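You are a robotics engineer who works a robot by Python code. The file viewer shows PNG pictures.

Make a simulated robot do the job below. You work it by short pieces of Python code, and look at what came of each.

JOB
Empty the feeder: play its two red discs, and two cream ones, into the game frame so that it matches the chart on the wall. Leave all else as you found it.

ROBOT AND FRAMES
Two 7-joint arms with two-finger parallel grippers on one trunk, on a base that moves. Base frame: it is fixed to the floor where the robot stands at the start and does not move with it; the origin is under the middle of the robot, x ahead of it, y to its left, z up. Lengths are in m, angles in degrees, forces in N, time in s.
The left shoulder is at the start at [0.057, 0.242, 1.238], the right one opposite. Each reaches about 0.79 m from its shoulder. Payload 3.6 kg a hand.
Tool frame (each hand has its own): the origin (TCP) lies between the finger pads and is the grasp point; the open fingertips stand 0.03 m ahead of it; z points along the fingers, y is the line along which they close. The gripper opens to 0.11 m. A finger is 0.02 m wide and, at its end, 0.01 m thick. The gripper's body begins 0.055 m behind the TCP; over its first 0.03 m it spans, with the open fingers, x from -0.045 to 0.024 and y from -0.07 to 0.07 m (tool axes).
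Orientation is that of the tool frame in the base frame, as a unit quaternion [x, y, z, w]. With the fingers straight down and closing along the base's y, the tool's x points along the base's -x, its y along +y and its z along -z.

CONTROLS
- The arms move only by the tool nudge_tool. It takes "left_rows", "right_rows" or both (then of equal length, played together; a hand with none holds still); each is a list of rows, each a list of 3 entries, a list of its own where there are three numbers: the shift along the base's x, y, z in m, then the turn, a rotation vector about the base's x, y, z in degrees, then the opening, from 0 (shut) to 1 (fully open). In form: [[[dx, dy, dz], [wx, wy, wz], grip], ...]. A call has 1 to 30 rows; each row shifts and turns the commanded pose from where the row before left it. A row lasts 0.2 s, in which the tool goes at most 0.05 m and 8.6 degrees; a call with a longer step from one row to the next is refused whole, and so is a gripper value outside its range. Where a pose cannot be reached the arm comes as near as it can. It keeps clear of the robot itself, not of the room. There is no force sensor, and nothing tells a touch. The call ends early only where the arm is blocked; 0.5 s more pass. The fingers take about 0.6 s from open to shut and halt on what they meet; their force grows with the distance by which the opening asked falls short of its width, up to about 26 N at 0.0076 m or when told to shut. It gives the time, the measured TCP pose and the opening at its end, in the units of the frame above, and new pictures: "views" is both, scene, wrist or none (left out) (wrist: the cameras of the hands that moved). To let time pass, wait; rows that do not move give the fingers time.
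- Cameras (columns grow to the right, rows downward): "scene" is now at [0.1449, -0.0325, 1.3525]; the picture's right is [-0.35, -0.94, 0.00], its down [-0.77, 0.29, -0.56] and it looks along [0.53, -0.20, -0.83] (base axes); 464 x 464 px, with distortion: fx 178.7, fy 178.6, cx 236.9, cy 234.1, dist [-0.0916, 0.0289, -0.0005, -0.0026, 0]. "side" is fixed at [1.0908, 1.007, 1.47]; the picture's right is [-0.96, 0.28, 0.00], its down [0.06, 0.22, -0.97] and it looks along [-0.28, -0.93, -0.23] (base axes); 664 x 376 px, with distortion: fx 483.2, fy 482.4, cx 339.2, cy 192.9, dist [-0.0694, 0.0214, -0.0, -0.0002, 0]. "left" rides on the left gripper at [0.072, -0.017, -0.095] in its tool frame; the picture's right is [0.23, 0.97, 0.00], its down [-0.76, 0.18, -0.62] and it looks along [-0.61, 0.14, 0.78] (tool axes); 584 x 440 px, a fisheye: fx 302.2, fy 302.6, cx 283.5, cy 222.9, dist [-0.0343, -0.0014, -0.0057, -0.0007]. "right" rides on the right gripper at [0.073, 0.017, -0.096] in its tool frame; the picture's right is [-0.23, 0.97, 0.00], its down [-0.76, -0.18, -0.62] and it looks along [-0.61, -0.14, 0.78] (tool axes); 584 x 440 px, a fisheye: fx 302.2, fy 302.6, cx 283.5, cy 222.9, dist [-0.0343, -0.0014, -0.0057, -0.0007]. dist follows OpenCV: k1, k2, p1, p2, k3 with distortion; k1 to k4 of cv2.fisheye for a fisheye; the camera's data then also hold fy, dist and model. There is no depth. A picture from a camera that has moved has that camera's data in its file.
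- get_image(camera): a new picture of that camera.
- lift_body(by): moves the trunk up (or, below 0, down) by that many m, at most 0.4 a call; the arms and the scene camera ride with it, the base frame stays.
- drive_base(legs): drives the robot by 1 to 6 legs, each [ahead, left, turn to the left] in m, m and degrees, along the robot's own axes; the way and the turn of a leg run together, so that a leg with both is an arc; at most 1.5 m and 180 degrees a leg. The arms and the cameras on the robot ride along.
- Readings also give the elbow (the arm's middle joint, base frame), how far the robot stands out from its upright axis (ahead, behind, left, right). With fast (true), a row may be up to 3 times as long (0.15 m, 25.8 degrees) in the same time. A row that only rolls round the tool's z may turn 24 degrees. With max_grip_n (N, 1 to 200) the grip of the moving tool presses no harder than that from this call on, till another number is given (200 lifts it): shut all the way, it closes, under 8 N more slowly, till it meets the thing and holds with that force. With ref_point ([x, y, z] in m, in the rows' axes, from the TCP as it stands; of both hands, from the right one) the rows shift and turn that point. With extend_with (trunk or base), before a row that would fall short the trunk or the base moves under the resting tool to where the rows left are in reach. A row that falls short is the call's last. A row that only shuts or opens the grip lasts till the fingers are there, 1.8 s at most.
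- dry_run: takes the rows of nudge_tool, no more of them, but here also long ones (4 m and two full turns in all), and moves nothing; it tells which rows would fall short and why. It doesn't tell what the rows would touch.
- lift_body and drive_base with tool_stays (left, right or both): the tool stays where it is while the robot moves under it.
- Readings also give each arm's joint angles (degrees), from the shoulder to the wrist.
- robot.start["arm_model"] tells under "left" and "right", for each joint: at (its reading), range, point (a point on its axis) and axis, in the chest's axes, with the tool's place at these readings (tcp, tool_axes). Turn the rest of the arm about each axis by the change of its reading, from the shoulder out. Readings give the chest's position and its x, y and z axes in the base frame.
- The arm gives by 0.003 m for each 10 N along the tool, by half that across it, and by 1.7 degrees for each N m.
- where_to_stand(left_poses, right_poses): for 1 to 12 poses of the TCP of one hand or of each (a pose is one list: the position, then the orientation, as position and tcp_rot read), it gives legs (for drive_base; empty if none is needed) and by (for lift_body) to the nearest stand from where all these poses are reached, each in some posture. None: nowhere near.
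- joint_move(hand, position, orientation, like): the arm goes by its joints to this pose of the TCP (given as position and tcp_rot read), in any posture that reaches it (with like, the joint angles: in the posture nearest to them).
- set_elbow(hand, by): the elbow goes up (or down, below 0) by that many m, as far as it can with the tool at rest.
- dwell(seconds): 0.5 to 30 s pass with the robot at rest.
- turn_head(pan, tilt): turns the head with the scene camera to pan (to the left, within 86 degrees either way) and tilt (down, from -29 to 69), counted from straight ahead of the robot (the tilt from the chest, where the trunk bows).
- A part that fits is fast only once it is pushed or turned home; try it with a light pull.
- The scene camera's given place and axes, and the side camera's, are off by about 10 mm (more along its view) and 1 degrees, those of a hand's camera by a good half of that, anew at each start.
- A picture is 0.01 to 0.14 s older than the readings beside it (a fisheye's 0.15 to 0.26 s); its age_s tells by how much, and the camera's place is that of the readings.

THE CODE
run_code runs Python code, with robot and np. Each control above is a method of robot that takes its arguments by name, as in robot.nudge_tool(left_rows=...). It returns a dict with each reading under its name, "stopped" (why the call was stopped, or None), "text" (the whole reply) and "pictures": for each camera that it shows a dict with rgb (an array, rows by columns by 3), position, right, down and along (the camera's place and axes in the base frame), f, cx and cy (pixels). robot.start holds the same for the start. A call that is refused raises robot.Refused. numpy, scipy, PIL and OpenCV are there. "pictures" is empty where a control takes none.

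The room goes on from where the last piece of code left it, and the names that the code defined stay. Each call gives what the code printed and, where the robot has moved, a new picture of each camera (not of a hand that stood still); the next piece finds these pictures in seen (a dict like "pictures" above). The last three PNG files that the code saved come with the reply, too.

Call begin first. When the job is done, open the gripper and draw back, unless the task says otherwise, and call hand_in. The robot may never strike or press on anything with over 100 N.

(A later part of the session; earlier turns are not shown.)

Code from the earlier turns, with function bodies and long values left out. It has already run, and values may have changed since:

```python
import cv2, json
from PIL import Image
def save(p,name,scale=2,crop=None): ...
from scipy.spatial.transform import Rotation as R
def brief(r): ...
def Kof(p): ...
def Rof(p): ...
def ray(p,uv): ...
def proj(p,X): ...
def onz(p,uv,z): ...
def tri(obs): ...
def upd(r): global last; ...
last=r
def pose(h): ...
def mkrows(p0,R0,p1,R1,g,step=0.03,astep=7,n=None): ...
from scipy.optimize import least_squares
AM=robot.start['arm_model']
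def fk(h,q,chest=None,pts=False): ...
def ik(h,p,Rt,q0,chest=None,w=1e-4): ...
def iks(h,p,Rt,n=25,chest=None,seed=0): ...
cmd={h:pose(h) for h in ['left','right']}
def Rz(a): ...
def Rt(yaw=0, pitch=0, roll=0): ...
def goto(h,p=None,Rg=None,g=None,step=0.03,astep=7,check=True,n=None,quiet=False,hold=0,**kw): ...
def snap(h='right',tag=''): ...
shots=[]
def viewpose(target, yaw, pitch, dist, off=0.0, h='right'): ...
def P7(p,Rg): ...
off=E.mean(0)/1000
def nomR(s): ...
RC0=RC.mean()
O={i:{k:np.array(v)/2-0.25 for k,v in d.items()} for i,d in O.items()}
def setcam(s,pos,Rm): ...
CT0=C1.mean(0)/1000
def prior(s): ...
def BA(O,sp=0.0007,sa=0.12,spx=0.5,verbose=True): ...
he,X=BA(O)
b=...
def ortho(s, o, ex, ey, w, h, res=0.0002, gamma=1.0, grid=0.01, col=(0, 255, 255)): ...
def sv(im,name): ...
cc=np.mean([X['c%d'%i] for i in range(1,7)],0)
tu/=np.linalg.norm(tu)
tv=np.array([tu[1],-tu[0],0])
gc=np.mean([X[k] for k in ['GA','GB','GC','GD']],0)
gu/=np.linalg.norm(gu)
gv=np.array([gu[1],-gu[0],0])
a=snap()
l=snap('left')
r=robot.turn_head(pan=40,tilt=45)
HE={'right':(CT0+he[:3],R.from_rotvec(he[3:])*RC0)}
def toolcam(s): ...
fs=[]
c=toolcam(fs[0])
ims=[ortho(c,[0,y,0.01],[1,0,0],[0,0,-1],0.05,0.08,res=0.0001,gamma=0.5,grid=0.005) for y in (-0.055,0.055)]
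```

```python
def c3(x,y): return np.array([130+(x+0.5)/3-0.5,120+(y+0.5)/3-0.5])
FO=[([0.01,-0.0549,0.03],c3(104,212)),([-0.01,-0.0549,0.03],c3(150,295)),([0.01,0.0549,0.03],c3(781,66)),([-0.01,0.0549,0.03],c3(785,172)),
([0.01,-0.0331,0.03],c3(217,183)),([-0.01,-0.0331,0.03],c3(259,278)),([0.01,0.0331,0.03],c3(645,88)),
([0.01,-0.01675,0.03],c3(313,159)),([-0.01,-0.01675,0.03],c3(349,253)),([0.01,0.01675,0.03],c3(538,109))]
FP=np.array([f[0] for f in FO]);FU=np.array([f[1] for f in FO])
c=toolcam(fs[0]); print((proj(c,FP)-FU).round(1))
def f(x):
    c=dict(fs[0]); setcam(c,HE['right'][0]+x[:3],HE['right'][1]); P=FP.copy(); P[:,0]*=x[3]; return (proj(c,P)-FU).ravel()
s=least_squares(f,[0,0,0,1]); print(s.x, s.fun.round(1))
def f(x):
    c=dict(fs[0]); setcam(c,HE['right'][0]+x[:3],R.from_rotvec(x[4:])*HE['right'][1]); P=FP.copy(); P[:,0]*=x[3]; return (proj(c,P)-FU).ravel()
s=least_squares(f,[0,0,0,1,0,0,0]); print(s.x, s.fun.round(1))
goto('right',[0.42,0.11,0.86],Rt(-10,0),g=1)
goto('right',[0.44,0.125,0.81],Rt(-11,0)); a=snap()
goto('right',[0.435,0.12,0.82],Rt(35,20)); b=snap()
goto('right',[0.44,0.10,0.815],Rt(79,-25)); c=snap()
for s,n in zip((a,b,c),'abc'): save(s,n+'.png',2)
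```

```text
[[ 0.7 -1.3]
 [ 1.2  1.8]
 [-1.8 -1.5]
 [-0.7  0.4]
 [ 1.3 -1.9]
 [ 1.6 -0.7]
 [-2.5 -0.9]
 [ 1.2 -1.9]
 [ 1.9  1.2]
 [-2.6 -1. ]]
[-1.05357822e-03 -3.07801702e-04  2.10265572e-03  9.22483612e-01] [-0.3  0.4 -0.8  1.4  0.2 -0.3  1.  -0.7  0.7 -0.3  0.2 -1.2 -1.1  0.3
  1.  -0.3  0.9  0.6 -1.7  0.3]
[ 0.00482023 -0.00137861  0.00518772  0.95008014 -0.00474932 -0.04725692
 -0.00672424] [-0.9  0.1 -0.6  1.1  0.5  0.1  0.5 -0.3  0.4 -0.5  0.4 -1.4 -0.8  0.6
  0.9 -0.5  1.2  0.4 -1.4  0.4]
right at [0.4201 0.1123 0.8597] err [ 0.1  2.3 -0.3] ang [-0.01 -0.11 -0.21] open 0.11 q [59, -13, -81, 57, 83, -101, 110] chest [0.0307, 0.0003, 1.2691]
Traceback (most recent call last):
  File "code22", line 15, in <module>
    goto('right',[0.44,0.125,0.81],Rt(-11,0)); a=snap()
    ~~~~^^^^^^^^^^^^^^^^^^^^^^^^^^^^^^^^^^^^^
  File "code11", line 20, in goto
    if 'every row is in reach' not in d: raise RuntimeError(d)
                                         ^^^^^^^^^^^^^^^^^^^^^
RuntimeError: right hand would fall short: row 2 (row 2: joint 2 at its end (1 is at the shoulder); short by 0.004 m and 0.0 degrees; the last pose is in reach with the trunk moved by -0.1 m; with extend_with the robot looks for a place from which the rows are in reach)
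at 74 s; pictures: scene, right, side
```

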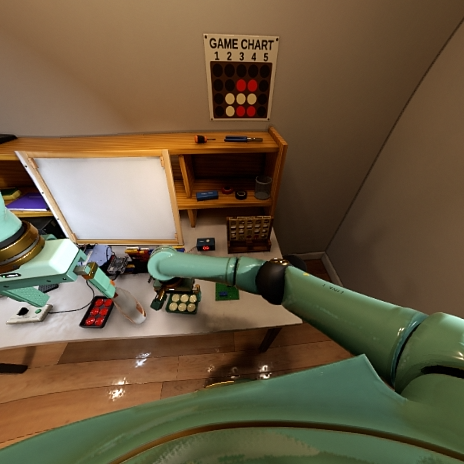

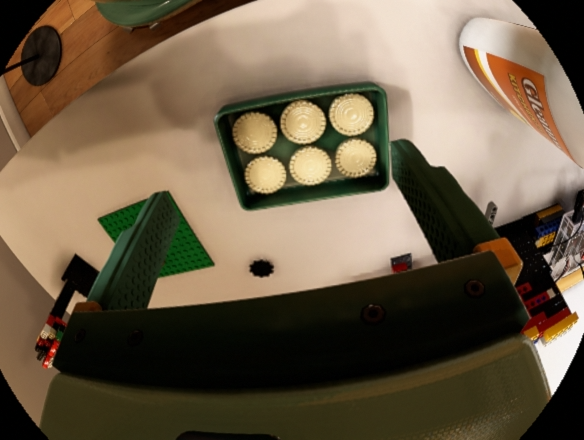

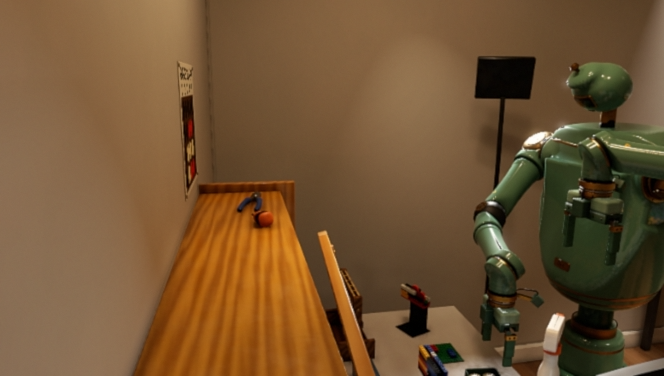

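```python
sc=seen['scene']; print('leg foot',onz(sc,(262,351),0),'corner',onz(sc,(302,323),0.738),onz(sc,(100,338),0.738), 'bottle',onz(sc,(134,316),0.738))
print(last['stands out'],last['chest axes'],last['chest position'],last['robot x, y, heading'])
def chest_at(dx,dy,z,yaw=0):
    bow=np.interp(z,[1.1,1.24,1.387],[11,6,1.5]); x=np.interp(z,[1.1,1.24,1.387],[0.07,0.038,0.011])
    return np.array([dx,dy,0])+Rz(yaw).apply([x,0,z]), (Rz(yaw)*R.from_euler('y',bow,degrees=True)).as_matrix()
need={'redpick':([0.497,-0.195,0.87],Rt(106.5)),'reddrop':([0.70,-0.225,0.99],Rt(84.5)),'reddrop2':([0.703,-0.189,0.96],Rt(84.5)),
'creamV':([0.44,0.11,0.77],Rt(35)),
'creamT':([0.43,0.10,0.765],Rt(35,-40)),'creamT2':([0.43,0.10,0.765],Rt(-145,40)),
'cdrop':([0.685,-0.15,0.96],Rt(-5.5,-45)),'cdrop2':([0.685,-0.15,0.96],Rt(174.5,45))}
rg=np.array(AM['right']['range'])
for st in [(0.1,0.1,1.24,0),(0.12,0.12,1.2,0),(0.12,0.18,1.22,0)]:
    print(st)
    for k,(p,Rg) in need.items():
        o=iks('right',p,Rg,n=6,chest=chest_at(*st))
        print('  ',k,[(round(m),q.round().astype(int).tolist()) for m,q,e in o[:2]])
```

```text
leg foot [ 0.38329009 -0.23538489  0.        ] corner [ 0.32114404 -0.28576733  0.738     ] [0.38800176 0.41769411 0.738     ] bottle [0.44925924 0.3149422  0.738     ]
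[0.474, 0.272, 0.573, 0.306] [[0.9964, 0.0, -0.0843], [0.0, 1.0, 0.0001], [0.0843, -0.0001, 0.9964]] [0.0307, 0.0003, 1.2691] [-0.0018, -0.0036, -0.2]
(0.1, 0.1, 1.24, 0)
   redpick [(33, [37, 54, -50, 111, 93, -109, -26]), (27, [69, 61, -91, 111, -137, 86, 102])]
   reddrop [(42, [97, 36, -105, 58, -109, 93, 89]), (30, [85, 36, -80, 58, -134, 107, 83])]
   reddrop2 [(39, [95, 31, -108, 57, -106, 88, 95]), (29, [62, 18, -26, 57, 83, -135, -23])]
   creamV [(28, [30, 5, -62, 89, 63, -118, 67]), (26, [76, 3, -121, 89, -132, 70, -137])]
   creamT [(38, [42, 25, -100, 106, 13, -70, 92]), (38, [7, 18, -58, 106, 9, -65, 48])]
   creamT2 [(38, [11, 20, -63, 106, 9, -65, -126]), (38, [20, 24, -73, 106, 10, -67, -115])]
   cdrop [(41, [32, 24, -24, 103, 38, -93, 60]), (41, [34, 28, -28, 103, 39, -92, 64])]
   cdrop2 [(41, [50, 42, -54, 103, 46, -84, -98]), (41, [54, 44, -60, 103, 47, -82, -95])]
(0.12, 0.12, 1.2, 0)
   redpick [(23, [62, 69, -76, 121, -140, 95, 97]), (23, [38, 63, -47, 121, 99, -110, -23])]
   reddrop [(31, [110, 43, -116, 70, -102, 91, 92]), (29, [74, 39, -49, 70, 114, -135, -13])]
   reddrop2 [(32, [106, 39, -115, 71, -103, 88, 98]), (31, [70, 34, -47, 71, 108, -133, -12])]
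   creamV [(23, [85, 6, -124, 103, -133, 70, -127]), (19, [12, -4, -42, 103, 55, -141, 63])]
   creamT [(25, [44, 30, -101, 119, 16, -80, 95]), (25, [3, 22, -55, 119, 11, -73, 47])]
   creamT2 [(25, [22, 30, -76, 119, 13, -76, -109]), (25, [16, 28, -71, 119, 12, -75, -115])]
   cdrop [(31, [31, 26, -17, 113, 46, -104, 62]), (31, [33, 29, -20, 113, 47, -103, 65])]
   cdrop2 [(31, [51, 49, -50, 113, 53, -91, -96]), (31, [64, 54, -67, 113, 54, -85, -89])]
(0.12, 0.18, 1.22, 0)
   redpick [(30, [61, 74, -79, 114, -134, 86, 90]), (30, [28, 68, -39, 114, 96, -102, -38])]
   reddrop [(44, [99, 47, -103, 62, -112, 97, 81]), (32, [87, 47, -80, 62, -132, 109, 75])]
   reddrop2 [(45, [96, 44, -102, 64, -113, 93, 87]), (30, [83, 44, -78, 64, -134, 107, 81])]
   creamV [(35, [20, 15, -52, 107, 66, -129, 67]), (22, [81, 17, -125, 107, -139, 69, -130])]
   creamT [(25, [47, 40, -108, 119, 8, -69, 97]), (25, [-8, 25, -41, 119, 15, -61, 31])]
   creamT2 [(25, [18, 40, -73, 119, 10, -64, -113]), (25, [9, 37, -62, 119, 11, -63, -123])]
   cdrop [(35, [27, 31, -11, 109, 47, -93, 52]), (35, [32, 44, -25, 109, 50, -87, 63])]
   cdrop2 [(35, [40, 52, -39, 109, 51, -81, -109]), (35, [62, 61, -69, 109, 51, -71, -97])]
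at 74 s; pictures: none, as the robot has not moved
```

```python
goto('right',[0.40,-0.05,1.03],Rt(10,0))
cmd['left']=pose('left')
goto('left',cmd['left'][0]+[0.0,0.03,0.04])
r=upd(robot.drive_base(legs=[[0,0.10,0],[0.10,0,0]])); print(r['stopped'],r['robot x, y, heading'])
r=upd(robot.lift_body(by=-0.03)); 
r=upd(robot.dwell(seconds=1)); brief(r)
cmd={h:pose(h) for h in ['left','right']}
```

```text
right at [ 0.4025 -0.05    1.0302] err [2.5 0.  0.2] ang [-0.23 -0.02  0.1 ] open 0.11 q [75, 21, -76, 107, 119, -127, 117] chest [0.0306, 0.0007, 1.2692]
left at [0.308  0.2722 1.188 ] err [ 1.9 -0.5 -0.8] ang [-0.11 -0.11  0.  ] open 0.11 q [125, 70, -97, 136, 153, -120, 107] chest [0.0305, 0.0007, 1.2692]
None [0.097, 0.1016, -0.1]
t 82.7
stopped None
left_position [0.4068, 0.3738, 1.1579]
left_tcp_rot [-0.001, 1.0, -0.001, -0.001]
left_opening 0.11
left_joint angles [121.9, 70.3, -92.3, 136.9, 154.5, -122.2, 110.4]
left_elbow [0.2728, 0.627, 1.2975]
right_position [0.4998, 0.0502, 0.9999]
right_tcp_rot [-0.087, 0.996, 0.0, 0.0]
right_opening 0.11
right_joint angles [99.7, 21.6, -103.0, 108.9, 117.3, -93.1, 104.8]
right_elbow [0.4568, -0.2297, 1.2509]
robot x, y, heading [0.0968, 0.1016, -0.1]
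chest position [0.1362, 0.1004, 1.239]
trunk travel left (down, up) [-0.353, 0.41]
at 83 s; pictures: scene, right, left, side
```

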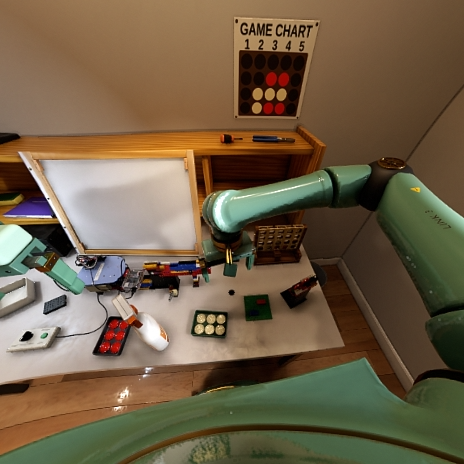

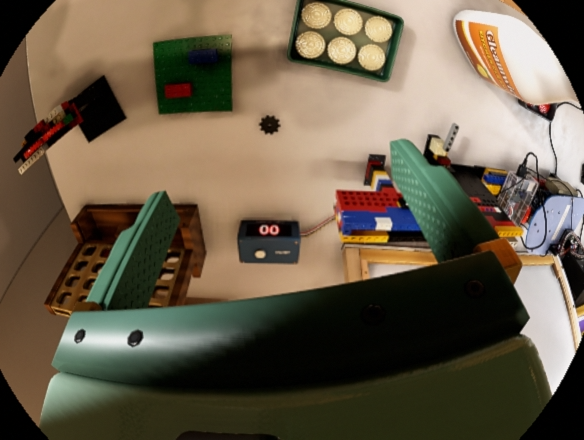

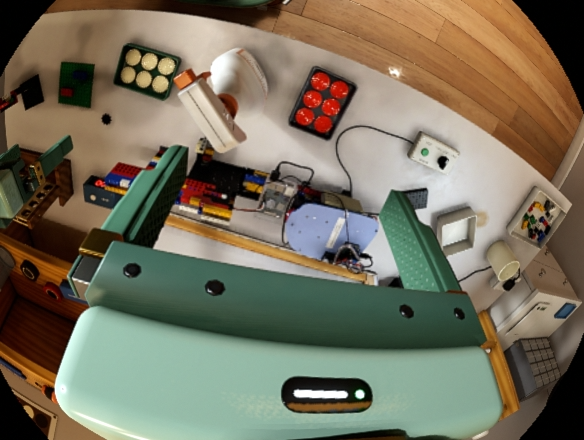

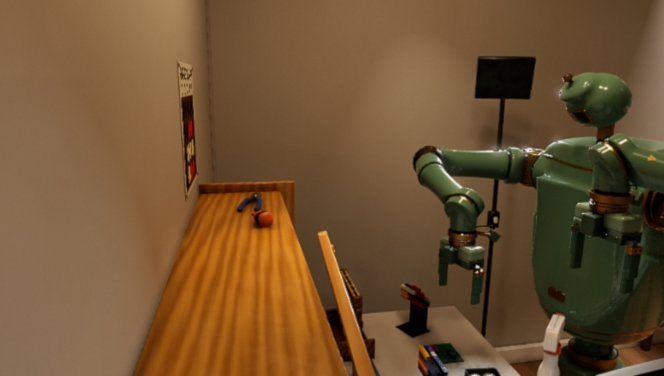

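```python
for s in shots: s['off']=off.copy()
resid=[]
def curoff(h='right'):
    e=[x[1] for x in resid if x[0]==h][-12:]
    return np.mean(e,0)/1000 if e else np.zeros(3)
_snap=snap
def snap(h='right',tag=''):
    s=_snap(h,tag); resid.append((h,(s['tp']-s['cp'])*1000,np.zeros(3))); s['off']=curoff(h)
    if h in HE:
        if h=='right': p,Rm=prior(s)
        else: p,Rm=s['tp'],s['tR']
        s['bp'],s['bR']=p,Rm; setcam(s,p+Rm.apply(HE[h][0]),Rm*HE[h][1])
    return s
z=snap()
goto('right',[0.45,0.11,0.88],Rt(-10,0))
goto('right',[0.445,0.125,0.81],Rt(-11,0)); a=snap()
goto('right',[0.45,0.12,0.82],Rt(35,20)); b=snap()
goto('right',[0.44,0.09,0.815],Rt(79,-25)); c=snap()
for s,n in zip((a,b,c),'abc'): save(s,n+'.png',2)
print((proj(z,[X[k] for k in ['GA','GB','GC','GD','gear','btn']])).round(1))
```

```text
shot 20 err [0. 0. 0.] [0. 0. 0.]
right at [0.4501 0.1123 0.8796] err [ 0.1  2.3 -0.4] ang [-0.1   0.12 -0.1 ] open 0.11 q [87, 8, -112, 102, 99, -82, 133] chest [0.1362, 0.1006, 1.239]
right at [0.4464 0.1259 0.8097] err [ 1.4  0.9 -0.3] ang [-0.35 -0.08 -0.14] open 0.11 q [78, 4, -115, 92, 91, -78, 130] chest [0.1362, 0.1005, 1.239]
shot 21 err [ 1.2  0.8 -0.1] [-0.24 -0.09 -0.14]
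right at [0.4516 0.1212 0.8207] err [1.6 1.2 0.7] ang [ 0.14 -0.12  0.46] open 0.11 q [75, -3, -110, 73, 118, -97, 73] chest [0.1362, 0.1002, 1.239]
shot 22 err [1.7 1.2 0.5] [ 0.1  -0.04  0.32]
right at [0.441  0.0892 0.8145] err [ 1.  -0.8 -0.5] ang [ 0.   -0.3  -0.04] open 0.11 q [65, 28, -104, 109, 62, -58, 30] chest [0.1362, 0.1004, 1.239]
shot 23 err [ 1.  -1.  -0.6] [ 0.09 -0.23 -0.02]
[[152.7  43.1]
 [231.   35. ]
 [231.5 111.2]
 [159.  114.4]
 [269.2 125.3]
 [259.9 254.5]]
at 92 s; pictures: scene, right, side, a.png, b.png, c.png
```

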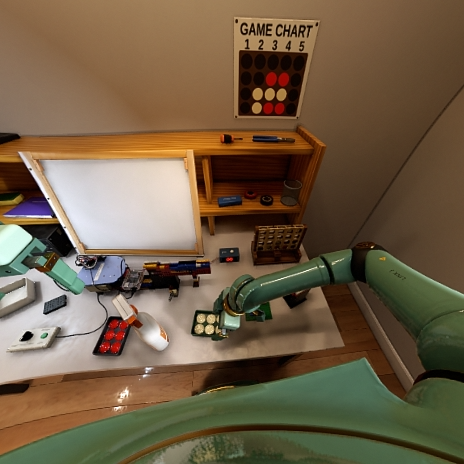

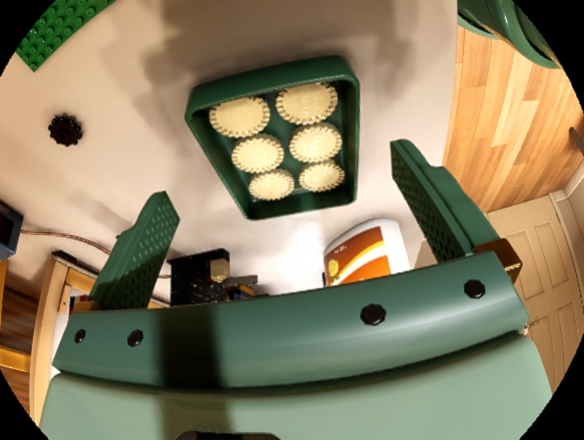

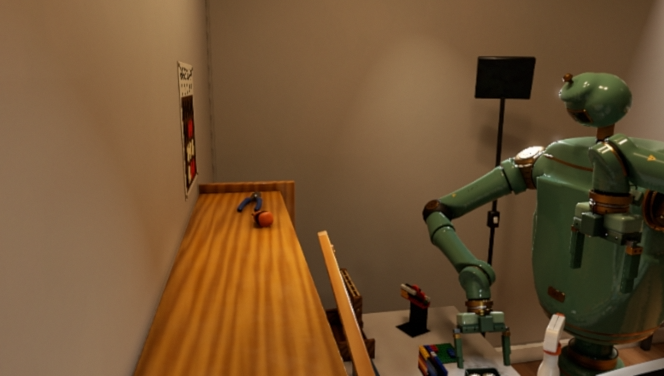

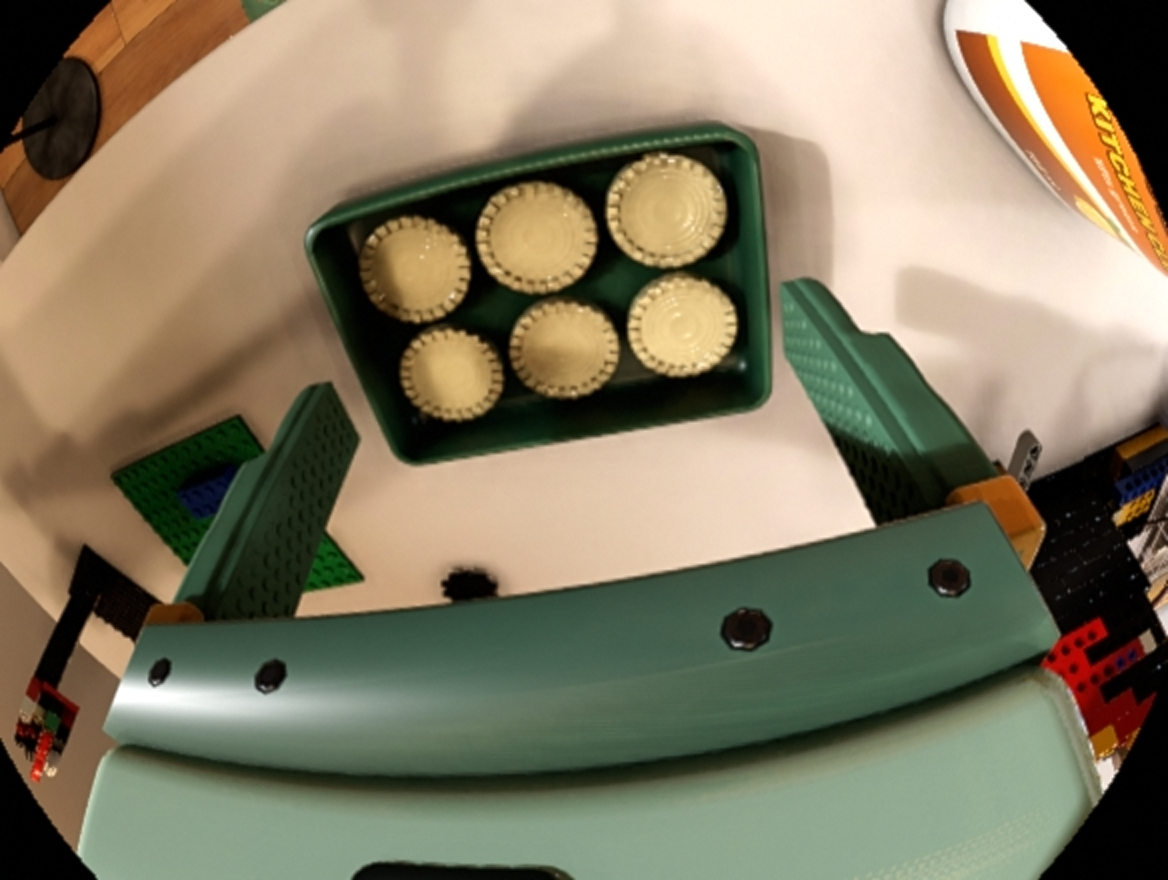

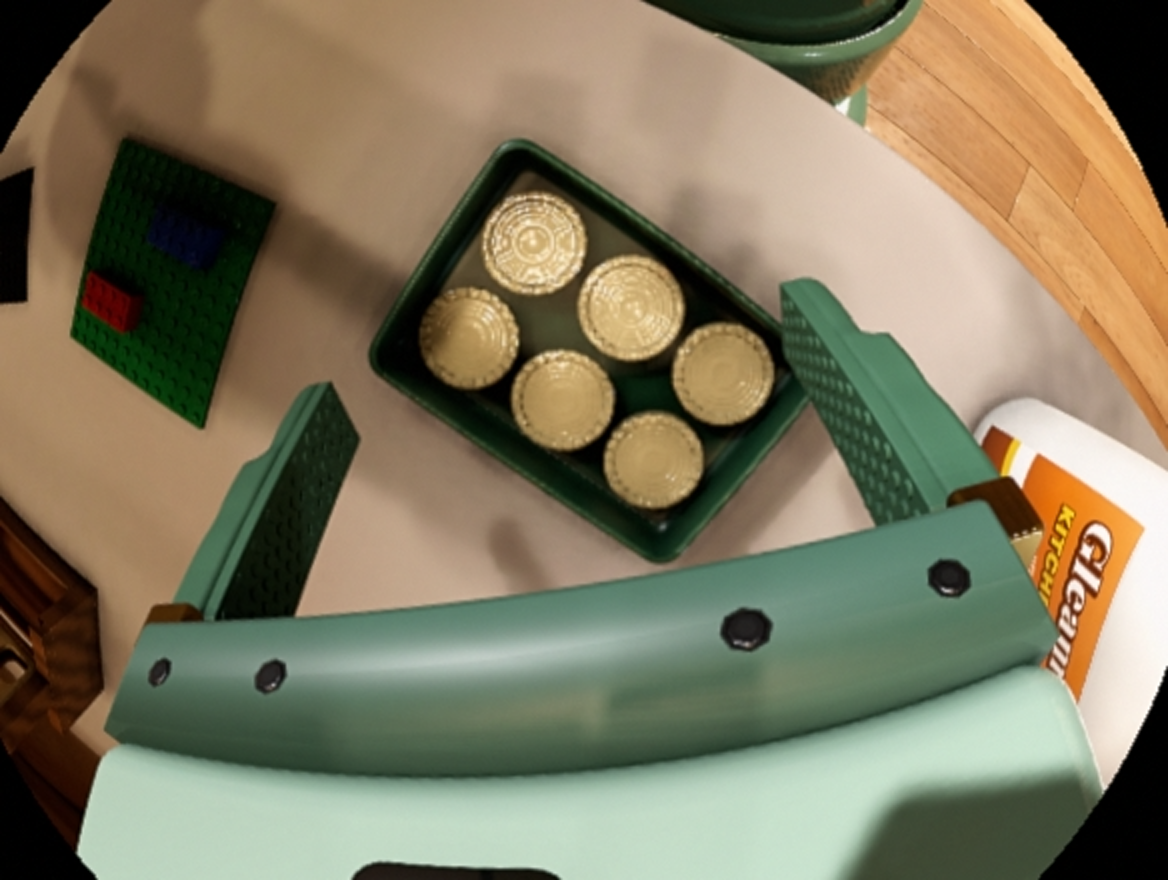

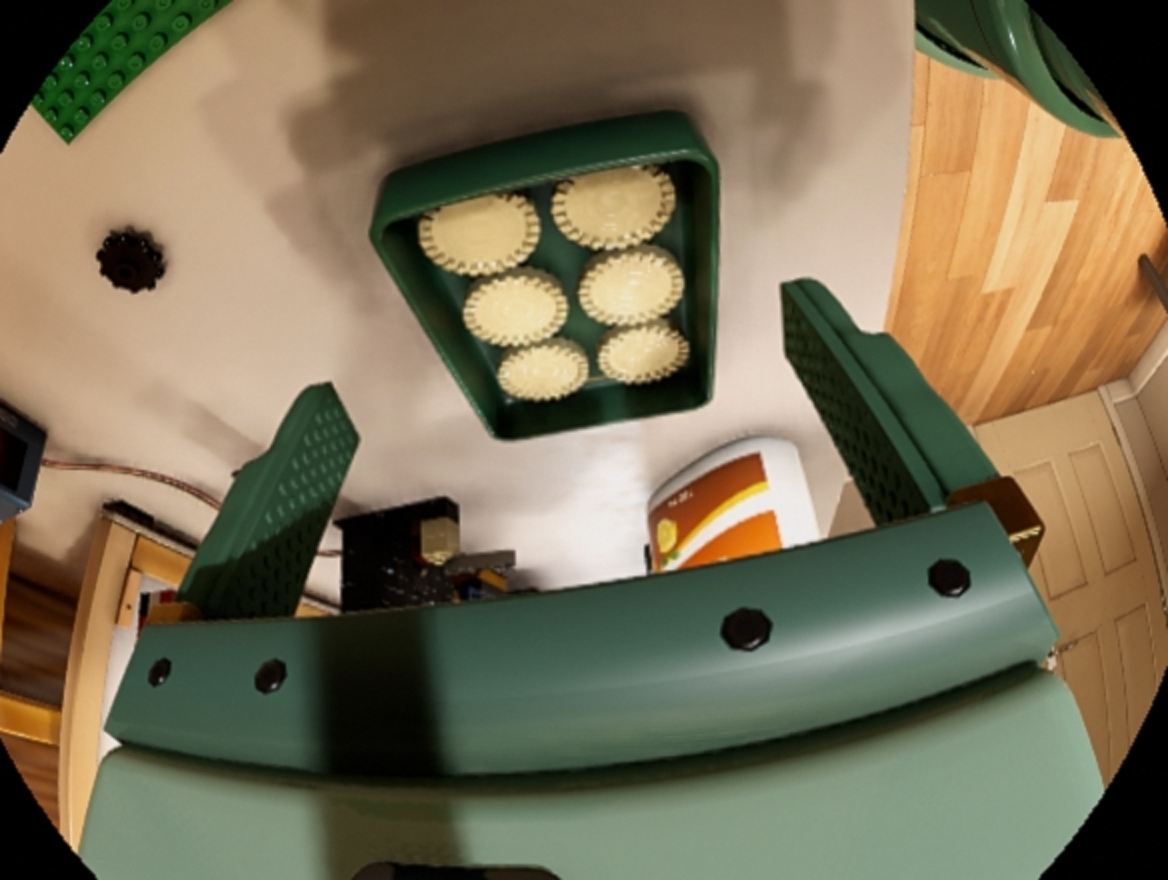

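```python
def addobs(i,d,scale=2): O.setdefault(i,{}).update({k:(np.array(v)+0.5)/scale-0.5 for k,v in d.items()})
O.pop(0,None)
addobs(21,dict(c1=(415,269),c2=(537,236),c3=(666,209),c4=(451,374),c5=(564,348),c6=(682,324),GA=(111,475),GB=(240,414),GC=(364,580),r1=(311,235),r3=(741,134),r6=(762,402),r4=(405,457)))
addobs(22,dict(c1=(534,242),c2=(631,307),c3=(723,373),c4=(469,338),c5=(563,400),c6=(654,460),GA=(125,137),GB=(276,203),GC=(203,429),GD=(70,333),r1=(517,143),r4=(374,358),r6=(662,557)))
addobs(23,dict(c2=(631,285),c3=(643,352),c5=(515,308),c6=(543,369),GC=(69,144),gear=(130,262),r1=(710,162),r4=(378,235),r6=(497,436),r3=(709,402)))
addobs(9,dict(r1=(734,180),r4=(502,215),r6=(562,474),r3=(746,449)))
addobs(10,dict(r1=(477,159),r4=(456,363),r6=(741,402),r3=(803,221)))
def BA(O,sp=0.0007,sa=0.12,spx=0.5,verbose=True,fw=1.0):
    ids=sorted(O); names=sorted({k for d in O.values() for k in d})
    pri={i:prior(shots[i]) for i in ids}
    for i in ids:
        setcam(shots[i],pri[i][0]+pri[i][1].apply(HE['right'][0]),pri[i][1]*HE['right'][1])
    names=[k for k in names if sum(k in O[i] for i in ids)>1]
    X0=np.array([tri([(shots[i],O[i][k]) for i in ids if k in O[i]])[0] for k in names])
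    def f(x,det=False):
        he=x[:6]; X=x[6+6*len(ids):].reshape(-1,3); res=[he[:3]/0.006,he[3:]/np.radians(0.7)]; D={}
        c=dict(fs[0]); setcam(c,CT0+he[:3],R.from_rotvec(he[3:])*RC0); P=FP.copy(); P[:,0]*=0.95; res.append((proj(c,P)-FU).ravel()/1.2*fw)
        for j,i in enumerate(ids):
            d=x[6+6*j:12+6*j]; p=pri[i][0]+d[:3]; Rm=R.from_rotvec(d[3:])*pri[i][1]
            setcam(shots[i],p+Rm.apply(CT0+he[:3]),Rm*R.from_rotvec(he[3:])*RC0); shots[i]['bp'],shots[i]['bR']=p,Rm
            ks=[k for k in O[i] if k in names]
            e=proj(shots[i],X[[names.index(k) for k in ks]])-np.array([O[i][k] for k in ks])
            w=np.array([0.4 if k[0]=='r' else 1 for k in ks])[:,None]
            res+=[d[:3]/sp,d[3:]/np.radians(sa),(e*w).ravel()/spx]; D[i]=dict(zip(ks,e.round(1).tolist()))
        return D if det else np.concatenate(res)
    x0=np.r_[np.zeros(6+6*len(ids)),X0.ravel()]
    s=least_squares(f,x0,loss='soft_l1',f_scale=2,x_scale=1e-3,max_nfev=25)
    D=f(s.x,True); cov=np.linalg.inv(s.jac.T@s.jac); sd=np.sqrt(np.diag(cov))
    he=s.x[:6]; X=dict(zip(names,s.x[6+6*len(ids):].reshape(-1,3)))
    if verbose:
        print('he',(he[:3]*1000).round(2),np.degrees(he[3:]).round(2),'sd',(sd[:3]*1000).round(2),np.degrees(sd[3:6]).round(2))
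        for j,i in enumerate(ids): print(i,(s.x[6+6*j:9+6*j]*1000).round(1),np.degrees(s.x[9+6*j:12+6*j]).round(2),{k:v for k,v in D[i].items() if np.hypot(*v)>1.0})
        for k in X: print(k,X[k].round(4))
    HE['right']=(CT0+he[:3],R.from_rotvec(he[3:])*RC0)
    return he,X
he,X=BA(O)
tc=np.mean([X[k] for k in ['r1','r3','r4','r6']],0); tu=X['r3']-X['r1']+X['r6']-X['r4']; tu[2]=0; tu/=np.linalg.norm(tu); tv=np.array([tu[1],-tu[0],0]); print(tc,np.degrees(np.arctan2(tu[1],tu[0])))
for k in ['c1','c2','c3','c4','c5','c6','r1','r3','r4','r6']: print(k,((X[k]-tc)@tu*1000).round(1),((X[k]-tc)@tv*1000).round(1),X[k][2].round(4))
zc=np.mean([X['c%d'%i][2] for i in range(1,7)])
sv(np.vstack([ortho(shots[i],tc,-tu,tv,0.14,0.10,res=0.00016,gamma=0.45) for i in (21,22)]),'a.png')
sv(np.vstack([ortho(shots[i],[tc[0],tc[1],zc],-tu,tv,0.14,0.10,res=0.00016,gamma=0.45) for i in (21,22)]),'b.png')
sv(np.vstack([ortho(shots[i],[tc[0],tc[1],zc-0.007],-tu,tv,0.14,0.10,res=0.00016,gamma=0.45) for i in (21,22)]),'c.png')
```

```text
he [-3.62  2.84  3.69] [-0.22  0.3   0.39] sd [0.41 0.33 0.46] [0.07 0.09 0.08]
1 [-0.1 -0.5  0.1] [-0.02  0.01 -0.05] {}
2 [ 0.2  0.9 -0.6] [ 0.04 -0.01 -0.  ] {}
3 [0.4 0.1 0.1] [ 0.03 -0.07  0.03] {}
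4 [-0.4 -0.1 -0.2] [-0.09  0.04  0.12] {}
5 [-0.1  0.1  0.4] [ 0.07  0.   -0.01] {}
6 [ 0.2 -0.3 -0.1] [-0.04 -0.04 -0.09] {}
7 [0.3 0.1 0. ] [ 0.   -0.03  0.03] {}
8 [0.2 0.2 0. ] [-0.02 -0.05 -0.04] {}
9 [-1.   0.9 -0.1] [0.03 0.05 0.03] {'r1': [0.7, 3.1], 'r4': [0.4, 2.5]}
10 [0.2 0.4 0.2] [ 0.01  0.01 -0.11] {'r6': [-0.7, 1.1]}
11 [-0.1  0.6 -0. ] [0.   0.01 0.07] {}
12 [-0.3 -0.4 -0.5] [ 0.    0.02 -0.03] {}
13 [0.1 0.2 0.3] [ 0.03 -0.03  0.03] {}
21 [ 0.  -0.5  1.3] [-0.05  0.01 -0.04] {'r6': [-0.4, -1.4], 'r4': [-0.4, 1.2]}
22 [ 0.1 -0.3 -0.1] [0.04 0.01 0.07] {'r6': [-0.1, 1.3]}
23 [-0.  -1.8 -0.8] [ 0.01  0.01 -0.08] {'r1': [-0.9, -0.7], 'r4': [0.5, -2.3], 'r6': [1.2, 0.0]}
FB1 [ 0.4497 -0.1742  0.7397]
FB2 [ 0.5174 -0.1542  0.7403]
FB3 [ 0.54   -0.2298  0.7403]
FB4 [ 0.4718 -0.2498  0.7401]
GA [ 0.4262 -0.0947  0.7399]
GB [4.356e-01 6.000e-04 7.395e-01]
GC [ 0.5301 -0.0091  0.7402]
GD [ 0.5205 -0.1041  0.7403]
btn [0.7229 0.0077 0.786 ]
c1 [0.4194 0.0949 0.7464]
c2 [0.4263 0.1296 0.7454]
c3 [0.4332 0.1644 0.7454]
c4 [0.4545 0.0867 0.7462]
c5 [0.4615 0.1216 0.7455]
c6 [0.4684 0.1565 0.745 ]
d12 [ 0.7084 -0.1337  0.9223]
d23 [ 0.7048 -0.1702  0.9225]
d34 [ 0.7012 -0.207   0.923 ]
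d45 [ 0.6979 -0.2431  0.9226]
gear [0.5524 0.0345 0.7407]
r1 [0.3935 0.0805 0.7601]
r3 [0.4174 0.1883 0.7591]
r4 [0.4681 0.0632 0.7604]
r6 [0.4947 0.1712 0.7574]
[0.44343328 0.12580483 0.7592335 ] 76.83615476035024
c1 -35.6 -16.4 0.7464
c2 -0.2 -17.5 0.7454
c3 35.3 -18.8 0.7454
c4 -35.5 19.7 0.7462
c5 0.0 18.5 0.7455
c6 35.6 17.3 0.745
r1 -55.5 -38.3 0.7601
r3 54.9 -39.6 0.7591
r4 -55.3 38.3 0.7604
r6 55.9 39.6 0.7574
at 92 s; pictures: a.png, b.png, c.png
```

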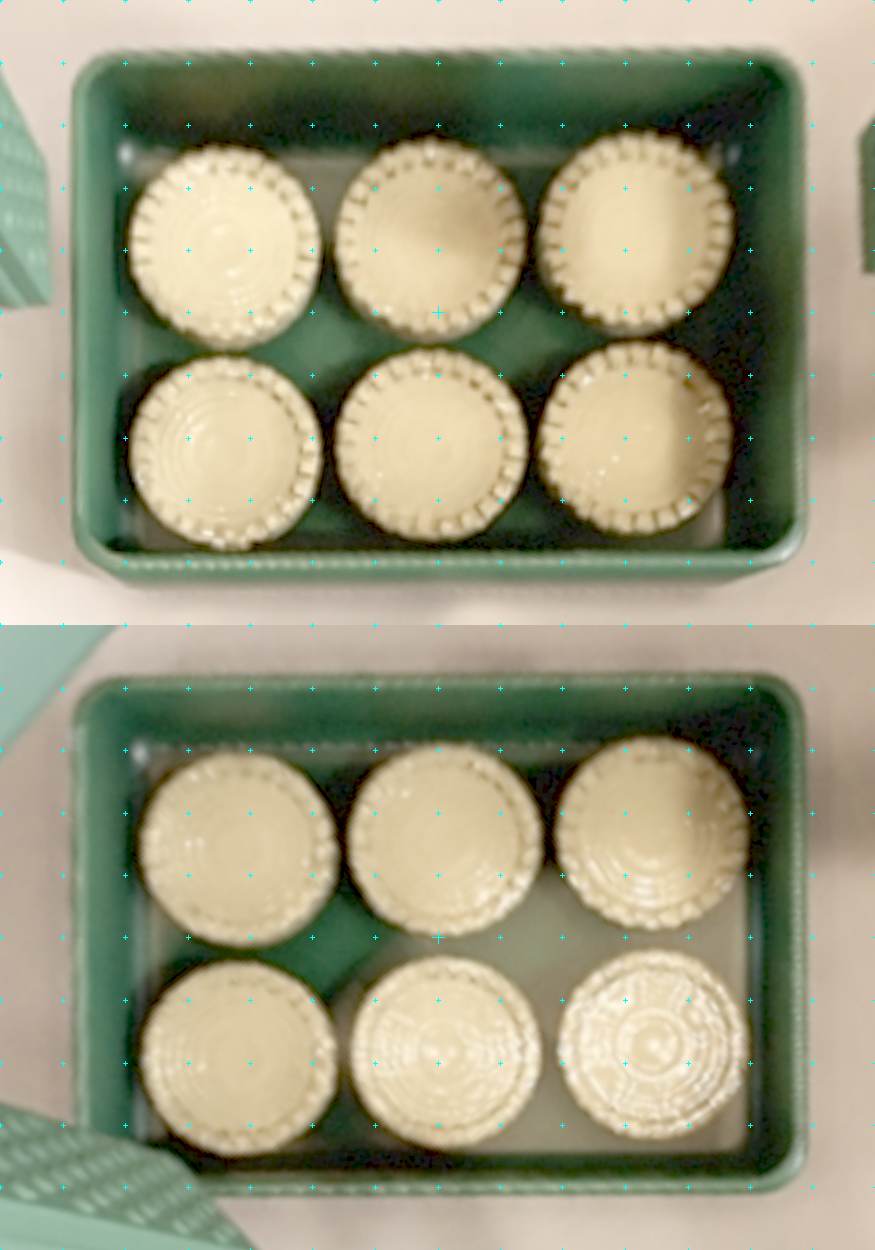

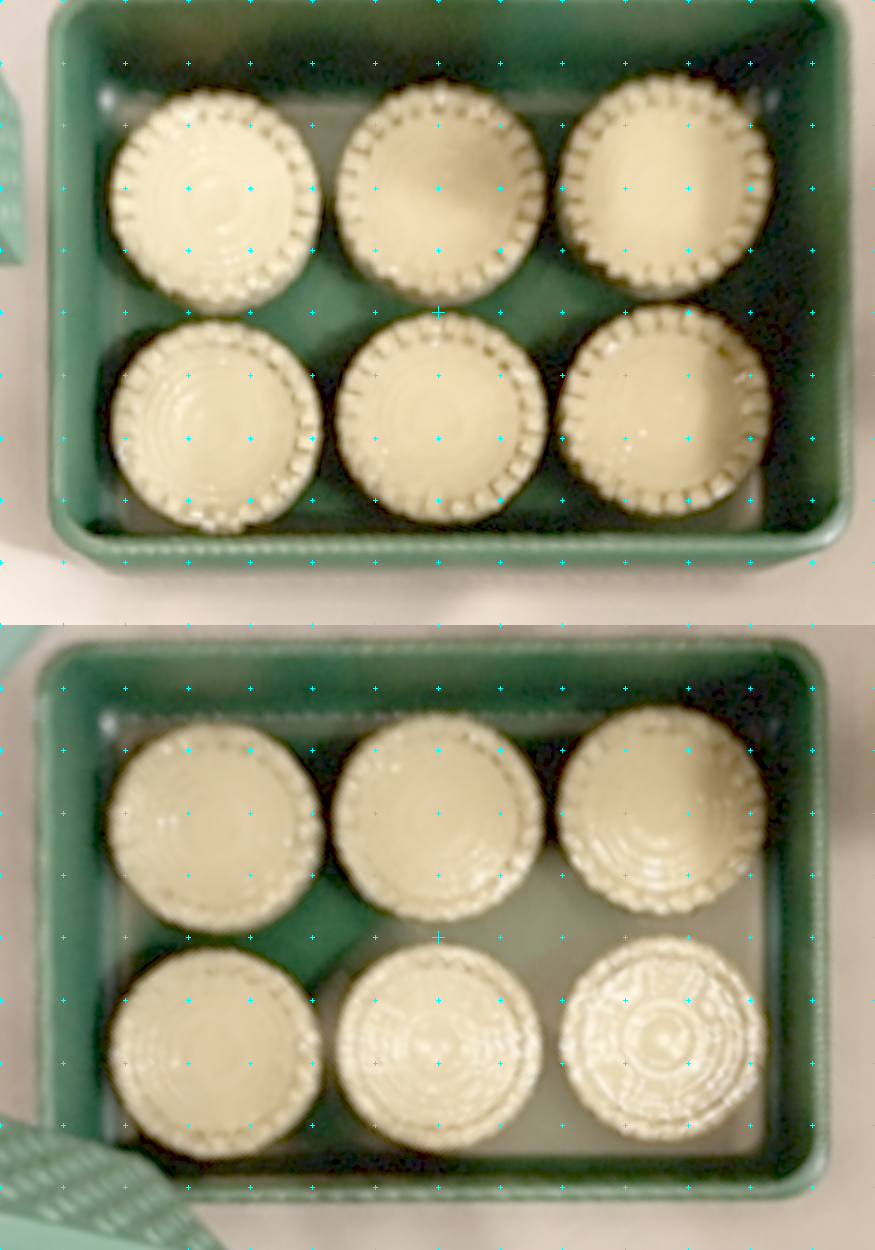

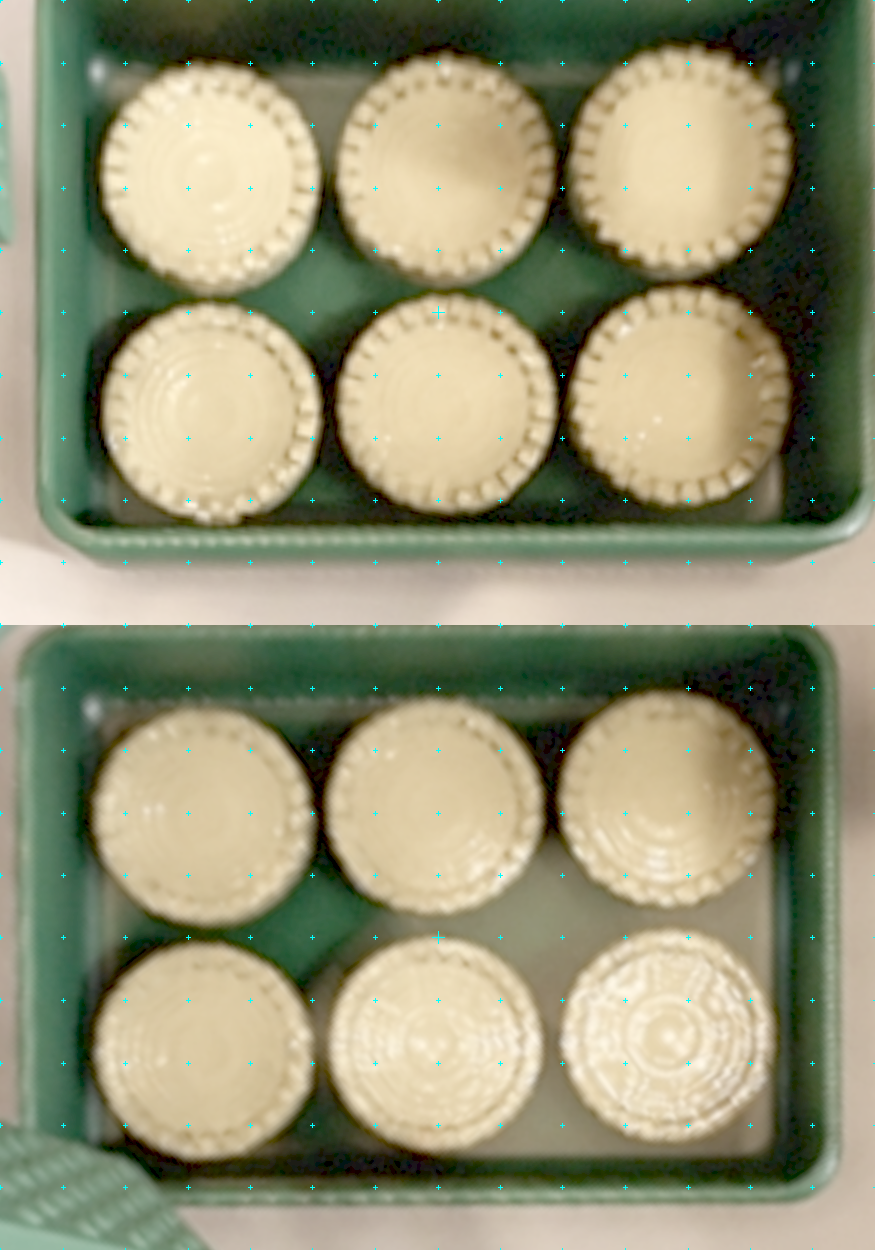

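```python
fo=np.mean([X['FB%d'%i] for i in range(1,5)],0); er=X['FB4']-X['FB1']+X['FB3']-X['FB2']; er[2]=0; er/=np.linalg.norm(er); en=np.array([-er[1],er[0],0]); ez=np.array([0,0,1.])
print(fo,er,en,np.degrees(np.arctan2(er[1],er[0])))
def o2(x,y): return np.array([x,y])/2-0.25
g,e=tri([(shots[2],o2(544,297)),(shots[1],o2(557,272)),(shots[3],o2(651,340)),(shots[4],o2(666,343))]); print('green stud',g,e,(g-fo)@er,(g-fo)@en)
n0=(g-fo)@en
c0=fo+en*n0+ez*0.105
sv(np.vstack([ortho(shots[i],c0+en*d,er,ez,0.14,0.09,res=0.00014,gamma=0.4) for i,d in ((4,-0.003),(7,0.003))]),'a.png')
sv(np.vstack([ortho(shots[i],fo+en*n0+ez*0.115,er,en,0.14,0.06,res=0.00014,gamma=0.4) for i in (2,6,5)]),'b.png')
fc=np.mean([X[k] for k in ['d12','d23','d34','d45']],0); fu=X['d12']-X['d45']; fu[2]=0; fu/=np.linalg.norm(fu); fn=np.array([fu[1],-fu[0],0]); print(fc,fu,fn,np.degrees(np.arctan2(fn[1],fn[0])))
sv(np.vstack([ortho(shots[i],fc,-fu,fn,0.21,0.04,res=0.00018,gamma=0.6,grid=0.005) for i in (11,12,13)]),'c.png')
```

```text
[ 0.49473681 -0.20197735  0.74011538] [ 0.28353369 -0.95896228  0.        ] [0.95896228 0.28353369 0.        ] -73.52877984810685
green stud [ 0.4749 -0.1629  0.8484] [[0.1, 0.3], [-0.3, 1.8], [1.5, 0.1], [0.2, -1.2]] -0.0430981122475416 -0.007943009501977613
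[ 0.70309396 -0.1885291   0.92259395] [0.09531806 0.99544687 0.        ] [ 0.99544687 -0.09531806  0.        ] -5.4696263710489115
at 92 s; pictures: a.png, b.png, c.png
```

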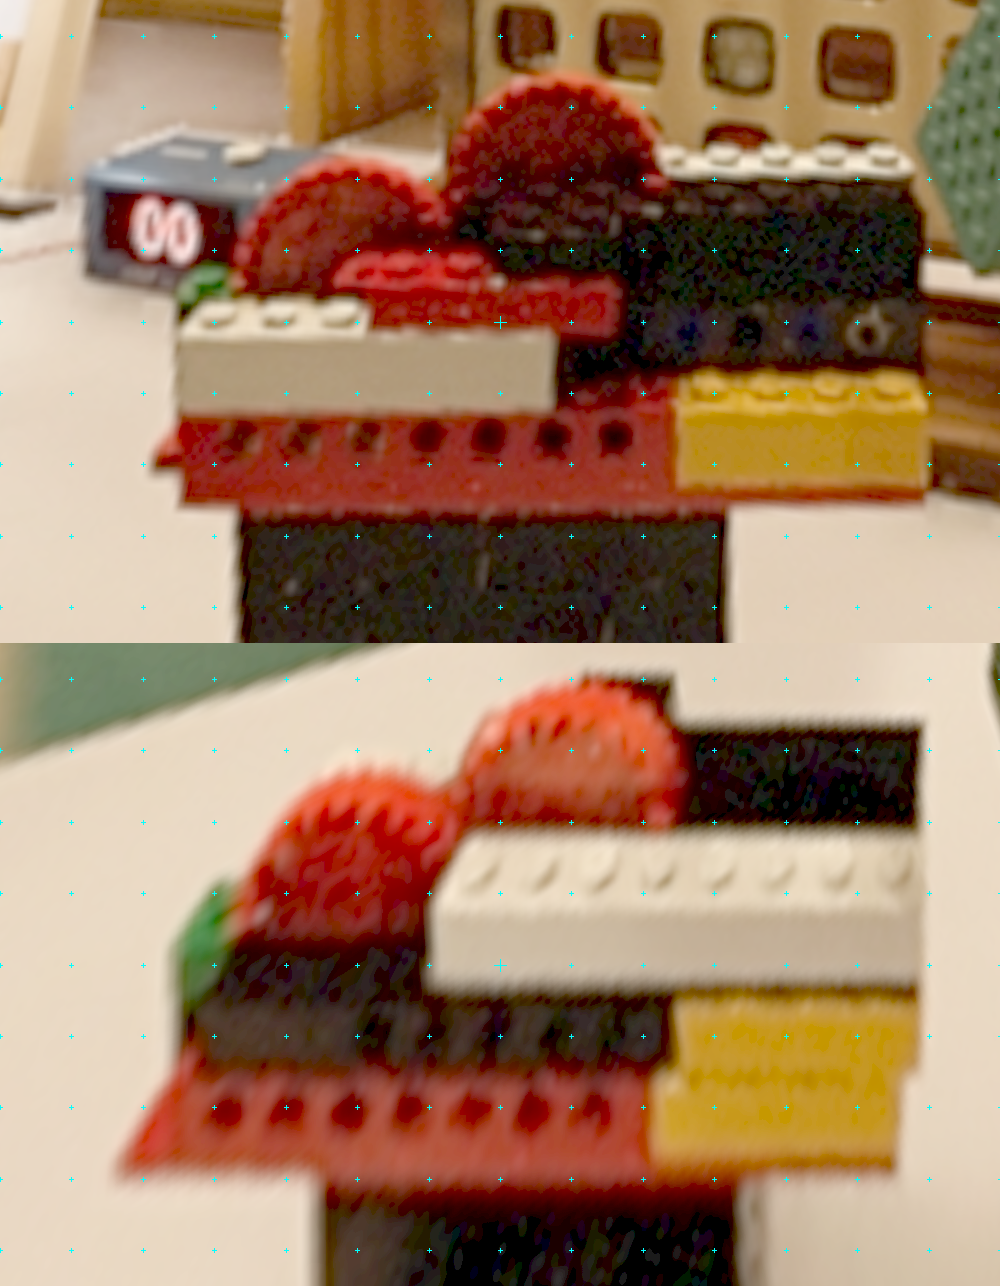

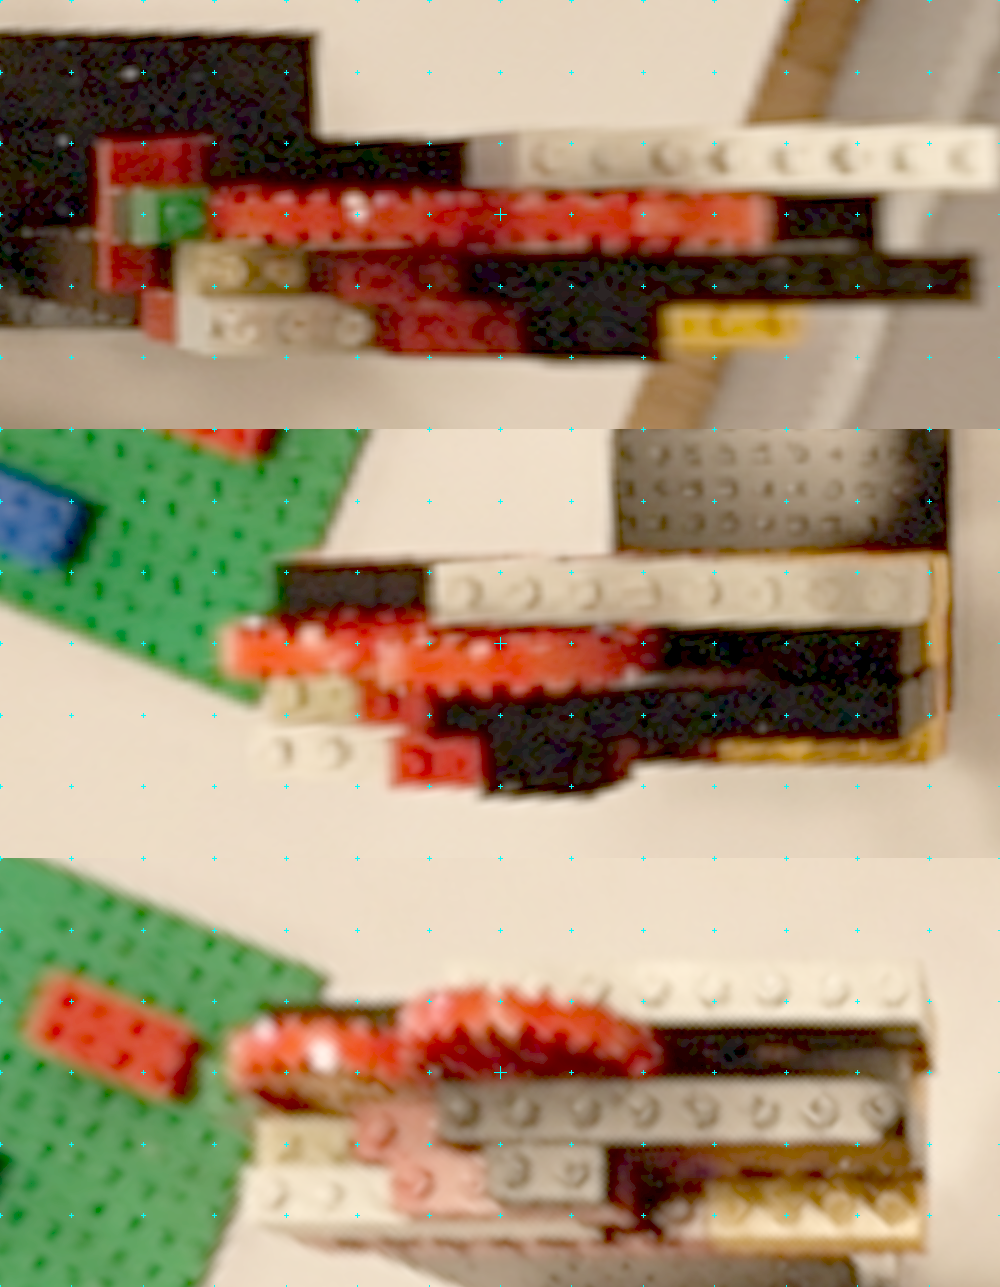

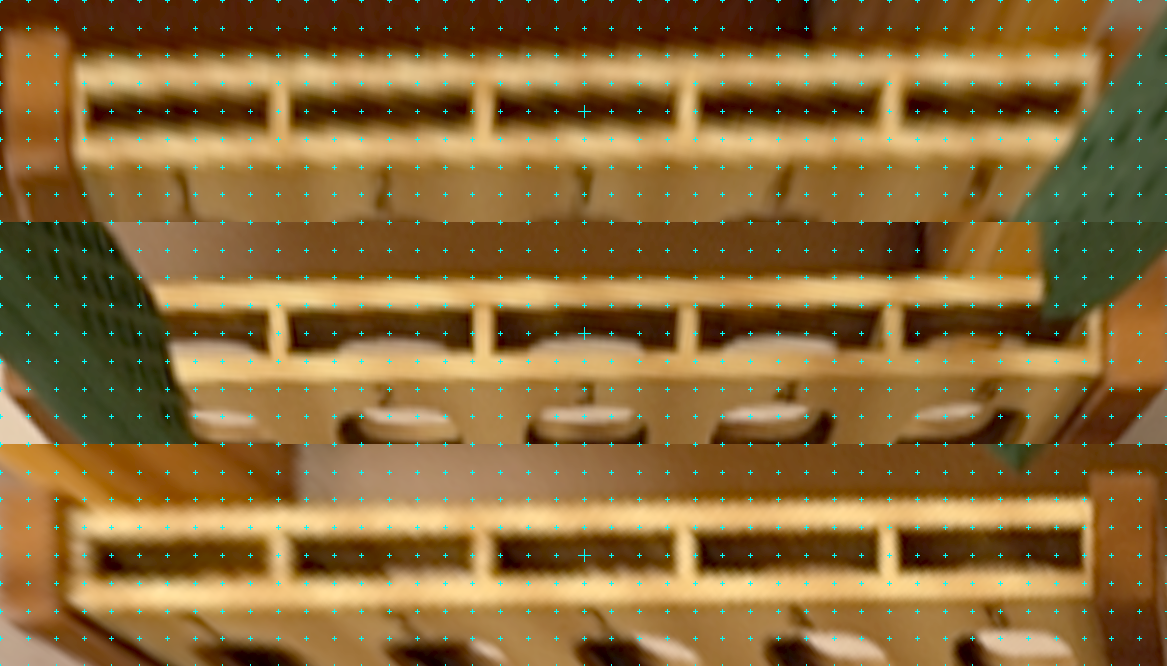

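```python
def T(p): return np.array(p,float)-curoff()      # true position -> commanded one
goto('right',[0.45,0.06,0.95],Rt(79,0))
Dr=fo+en*n0+er*0.0085; Dr[2]=0.8635
goto('right',[0.49,-0.15,0.98],Rt(106.5))
goto('right',T([Dr[0],Dr[1],0.93]),Rt(106.5),g=0.3,hold=2); a=snap()
save(a,'a.png',2)
sv(np.vstack([ortho(shots[i],c0+en*d,er,ez,0.14,0.07,res=0.00014,gamma=0.4,grid=0.005) for i,d in ((4,-0.0165),(7,0.0085))]),'b.png')
sv(np.vstack([ortho(a,fo+en*n0+ez*(z-fo[2]),er,en,0.14,0.06,res=0.00014,gamma=0.4,grid=0.005) for z in (0.863,0.878)]),'c.png')
print(c0)
```

```text
right at [0.4486 0.0638 0.9482] err [-1.4  3.8 -1.8] ang [ 0.34  0.13 -0.2 ] open 0.11 q [93, 19, -106, 116, 106, -90, 46] chest [0.1361, 0.1003, 1.239]
right at [ 0.4931 -0.1481  0.98  ] err [3.1 1.9 0. ] ang [0.16 0.02 0.17] open 0.11 q [95, 58, -102, 122, 111, -95, -14] chest [0.1362, 0.1005, 1.239]
right at [ 0.4893 -0.2106  0.9315] err [0.7 2.8 1.2] ang [ 0.21 -0.3  -0.08] open 0.0334 q [87, 67, -102, 118, 102, -88, -27] chest [0.1361, 0.1002, 1.239]
shot 24 err [0.7 2.8 1.1] [ 0.21 -0.3  -0.08]
[ 0.48711977 -0.20422946  0.84511538]
at 97 s; pictures: scene, right, side, a.png, b.png, c.png
```

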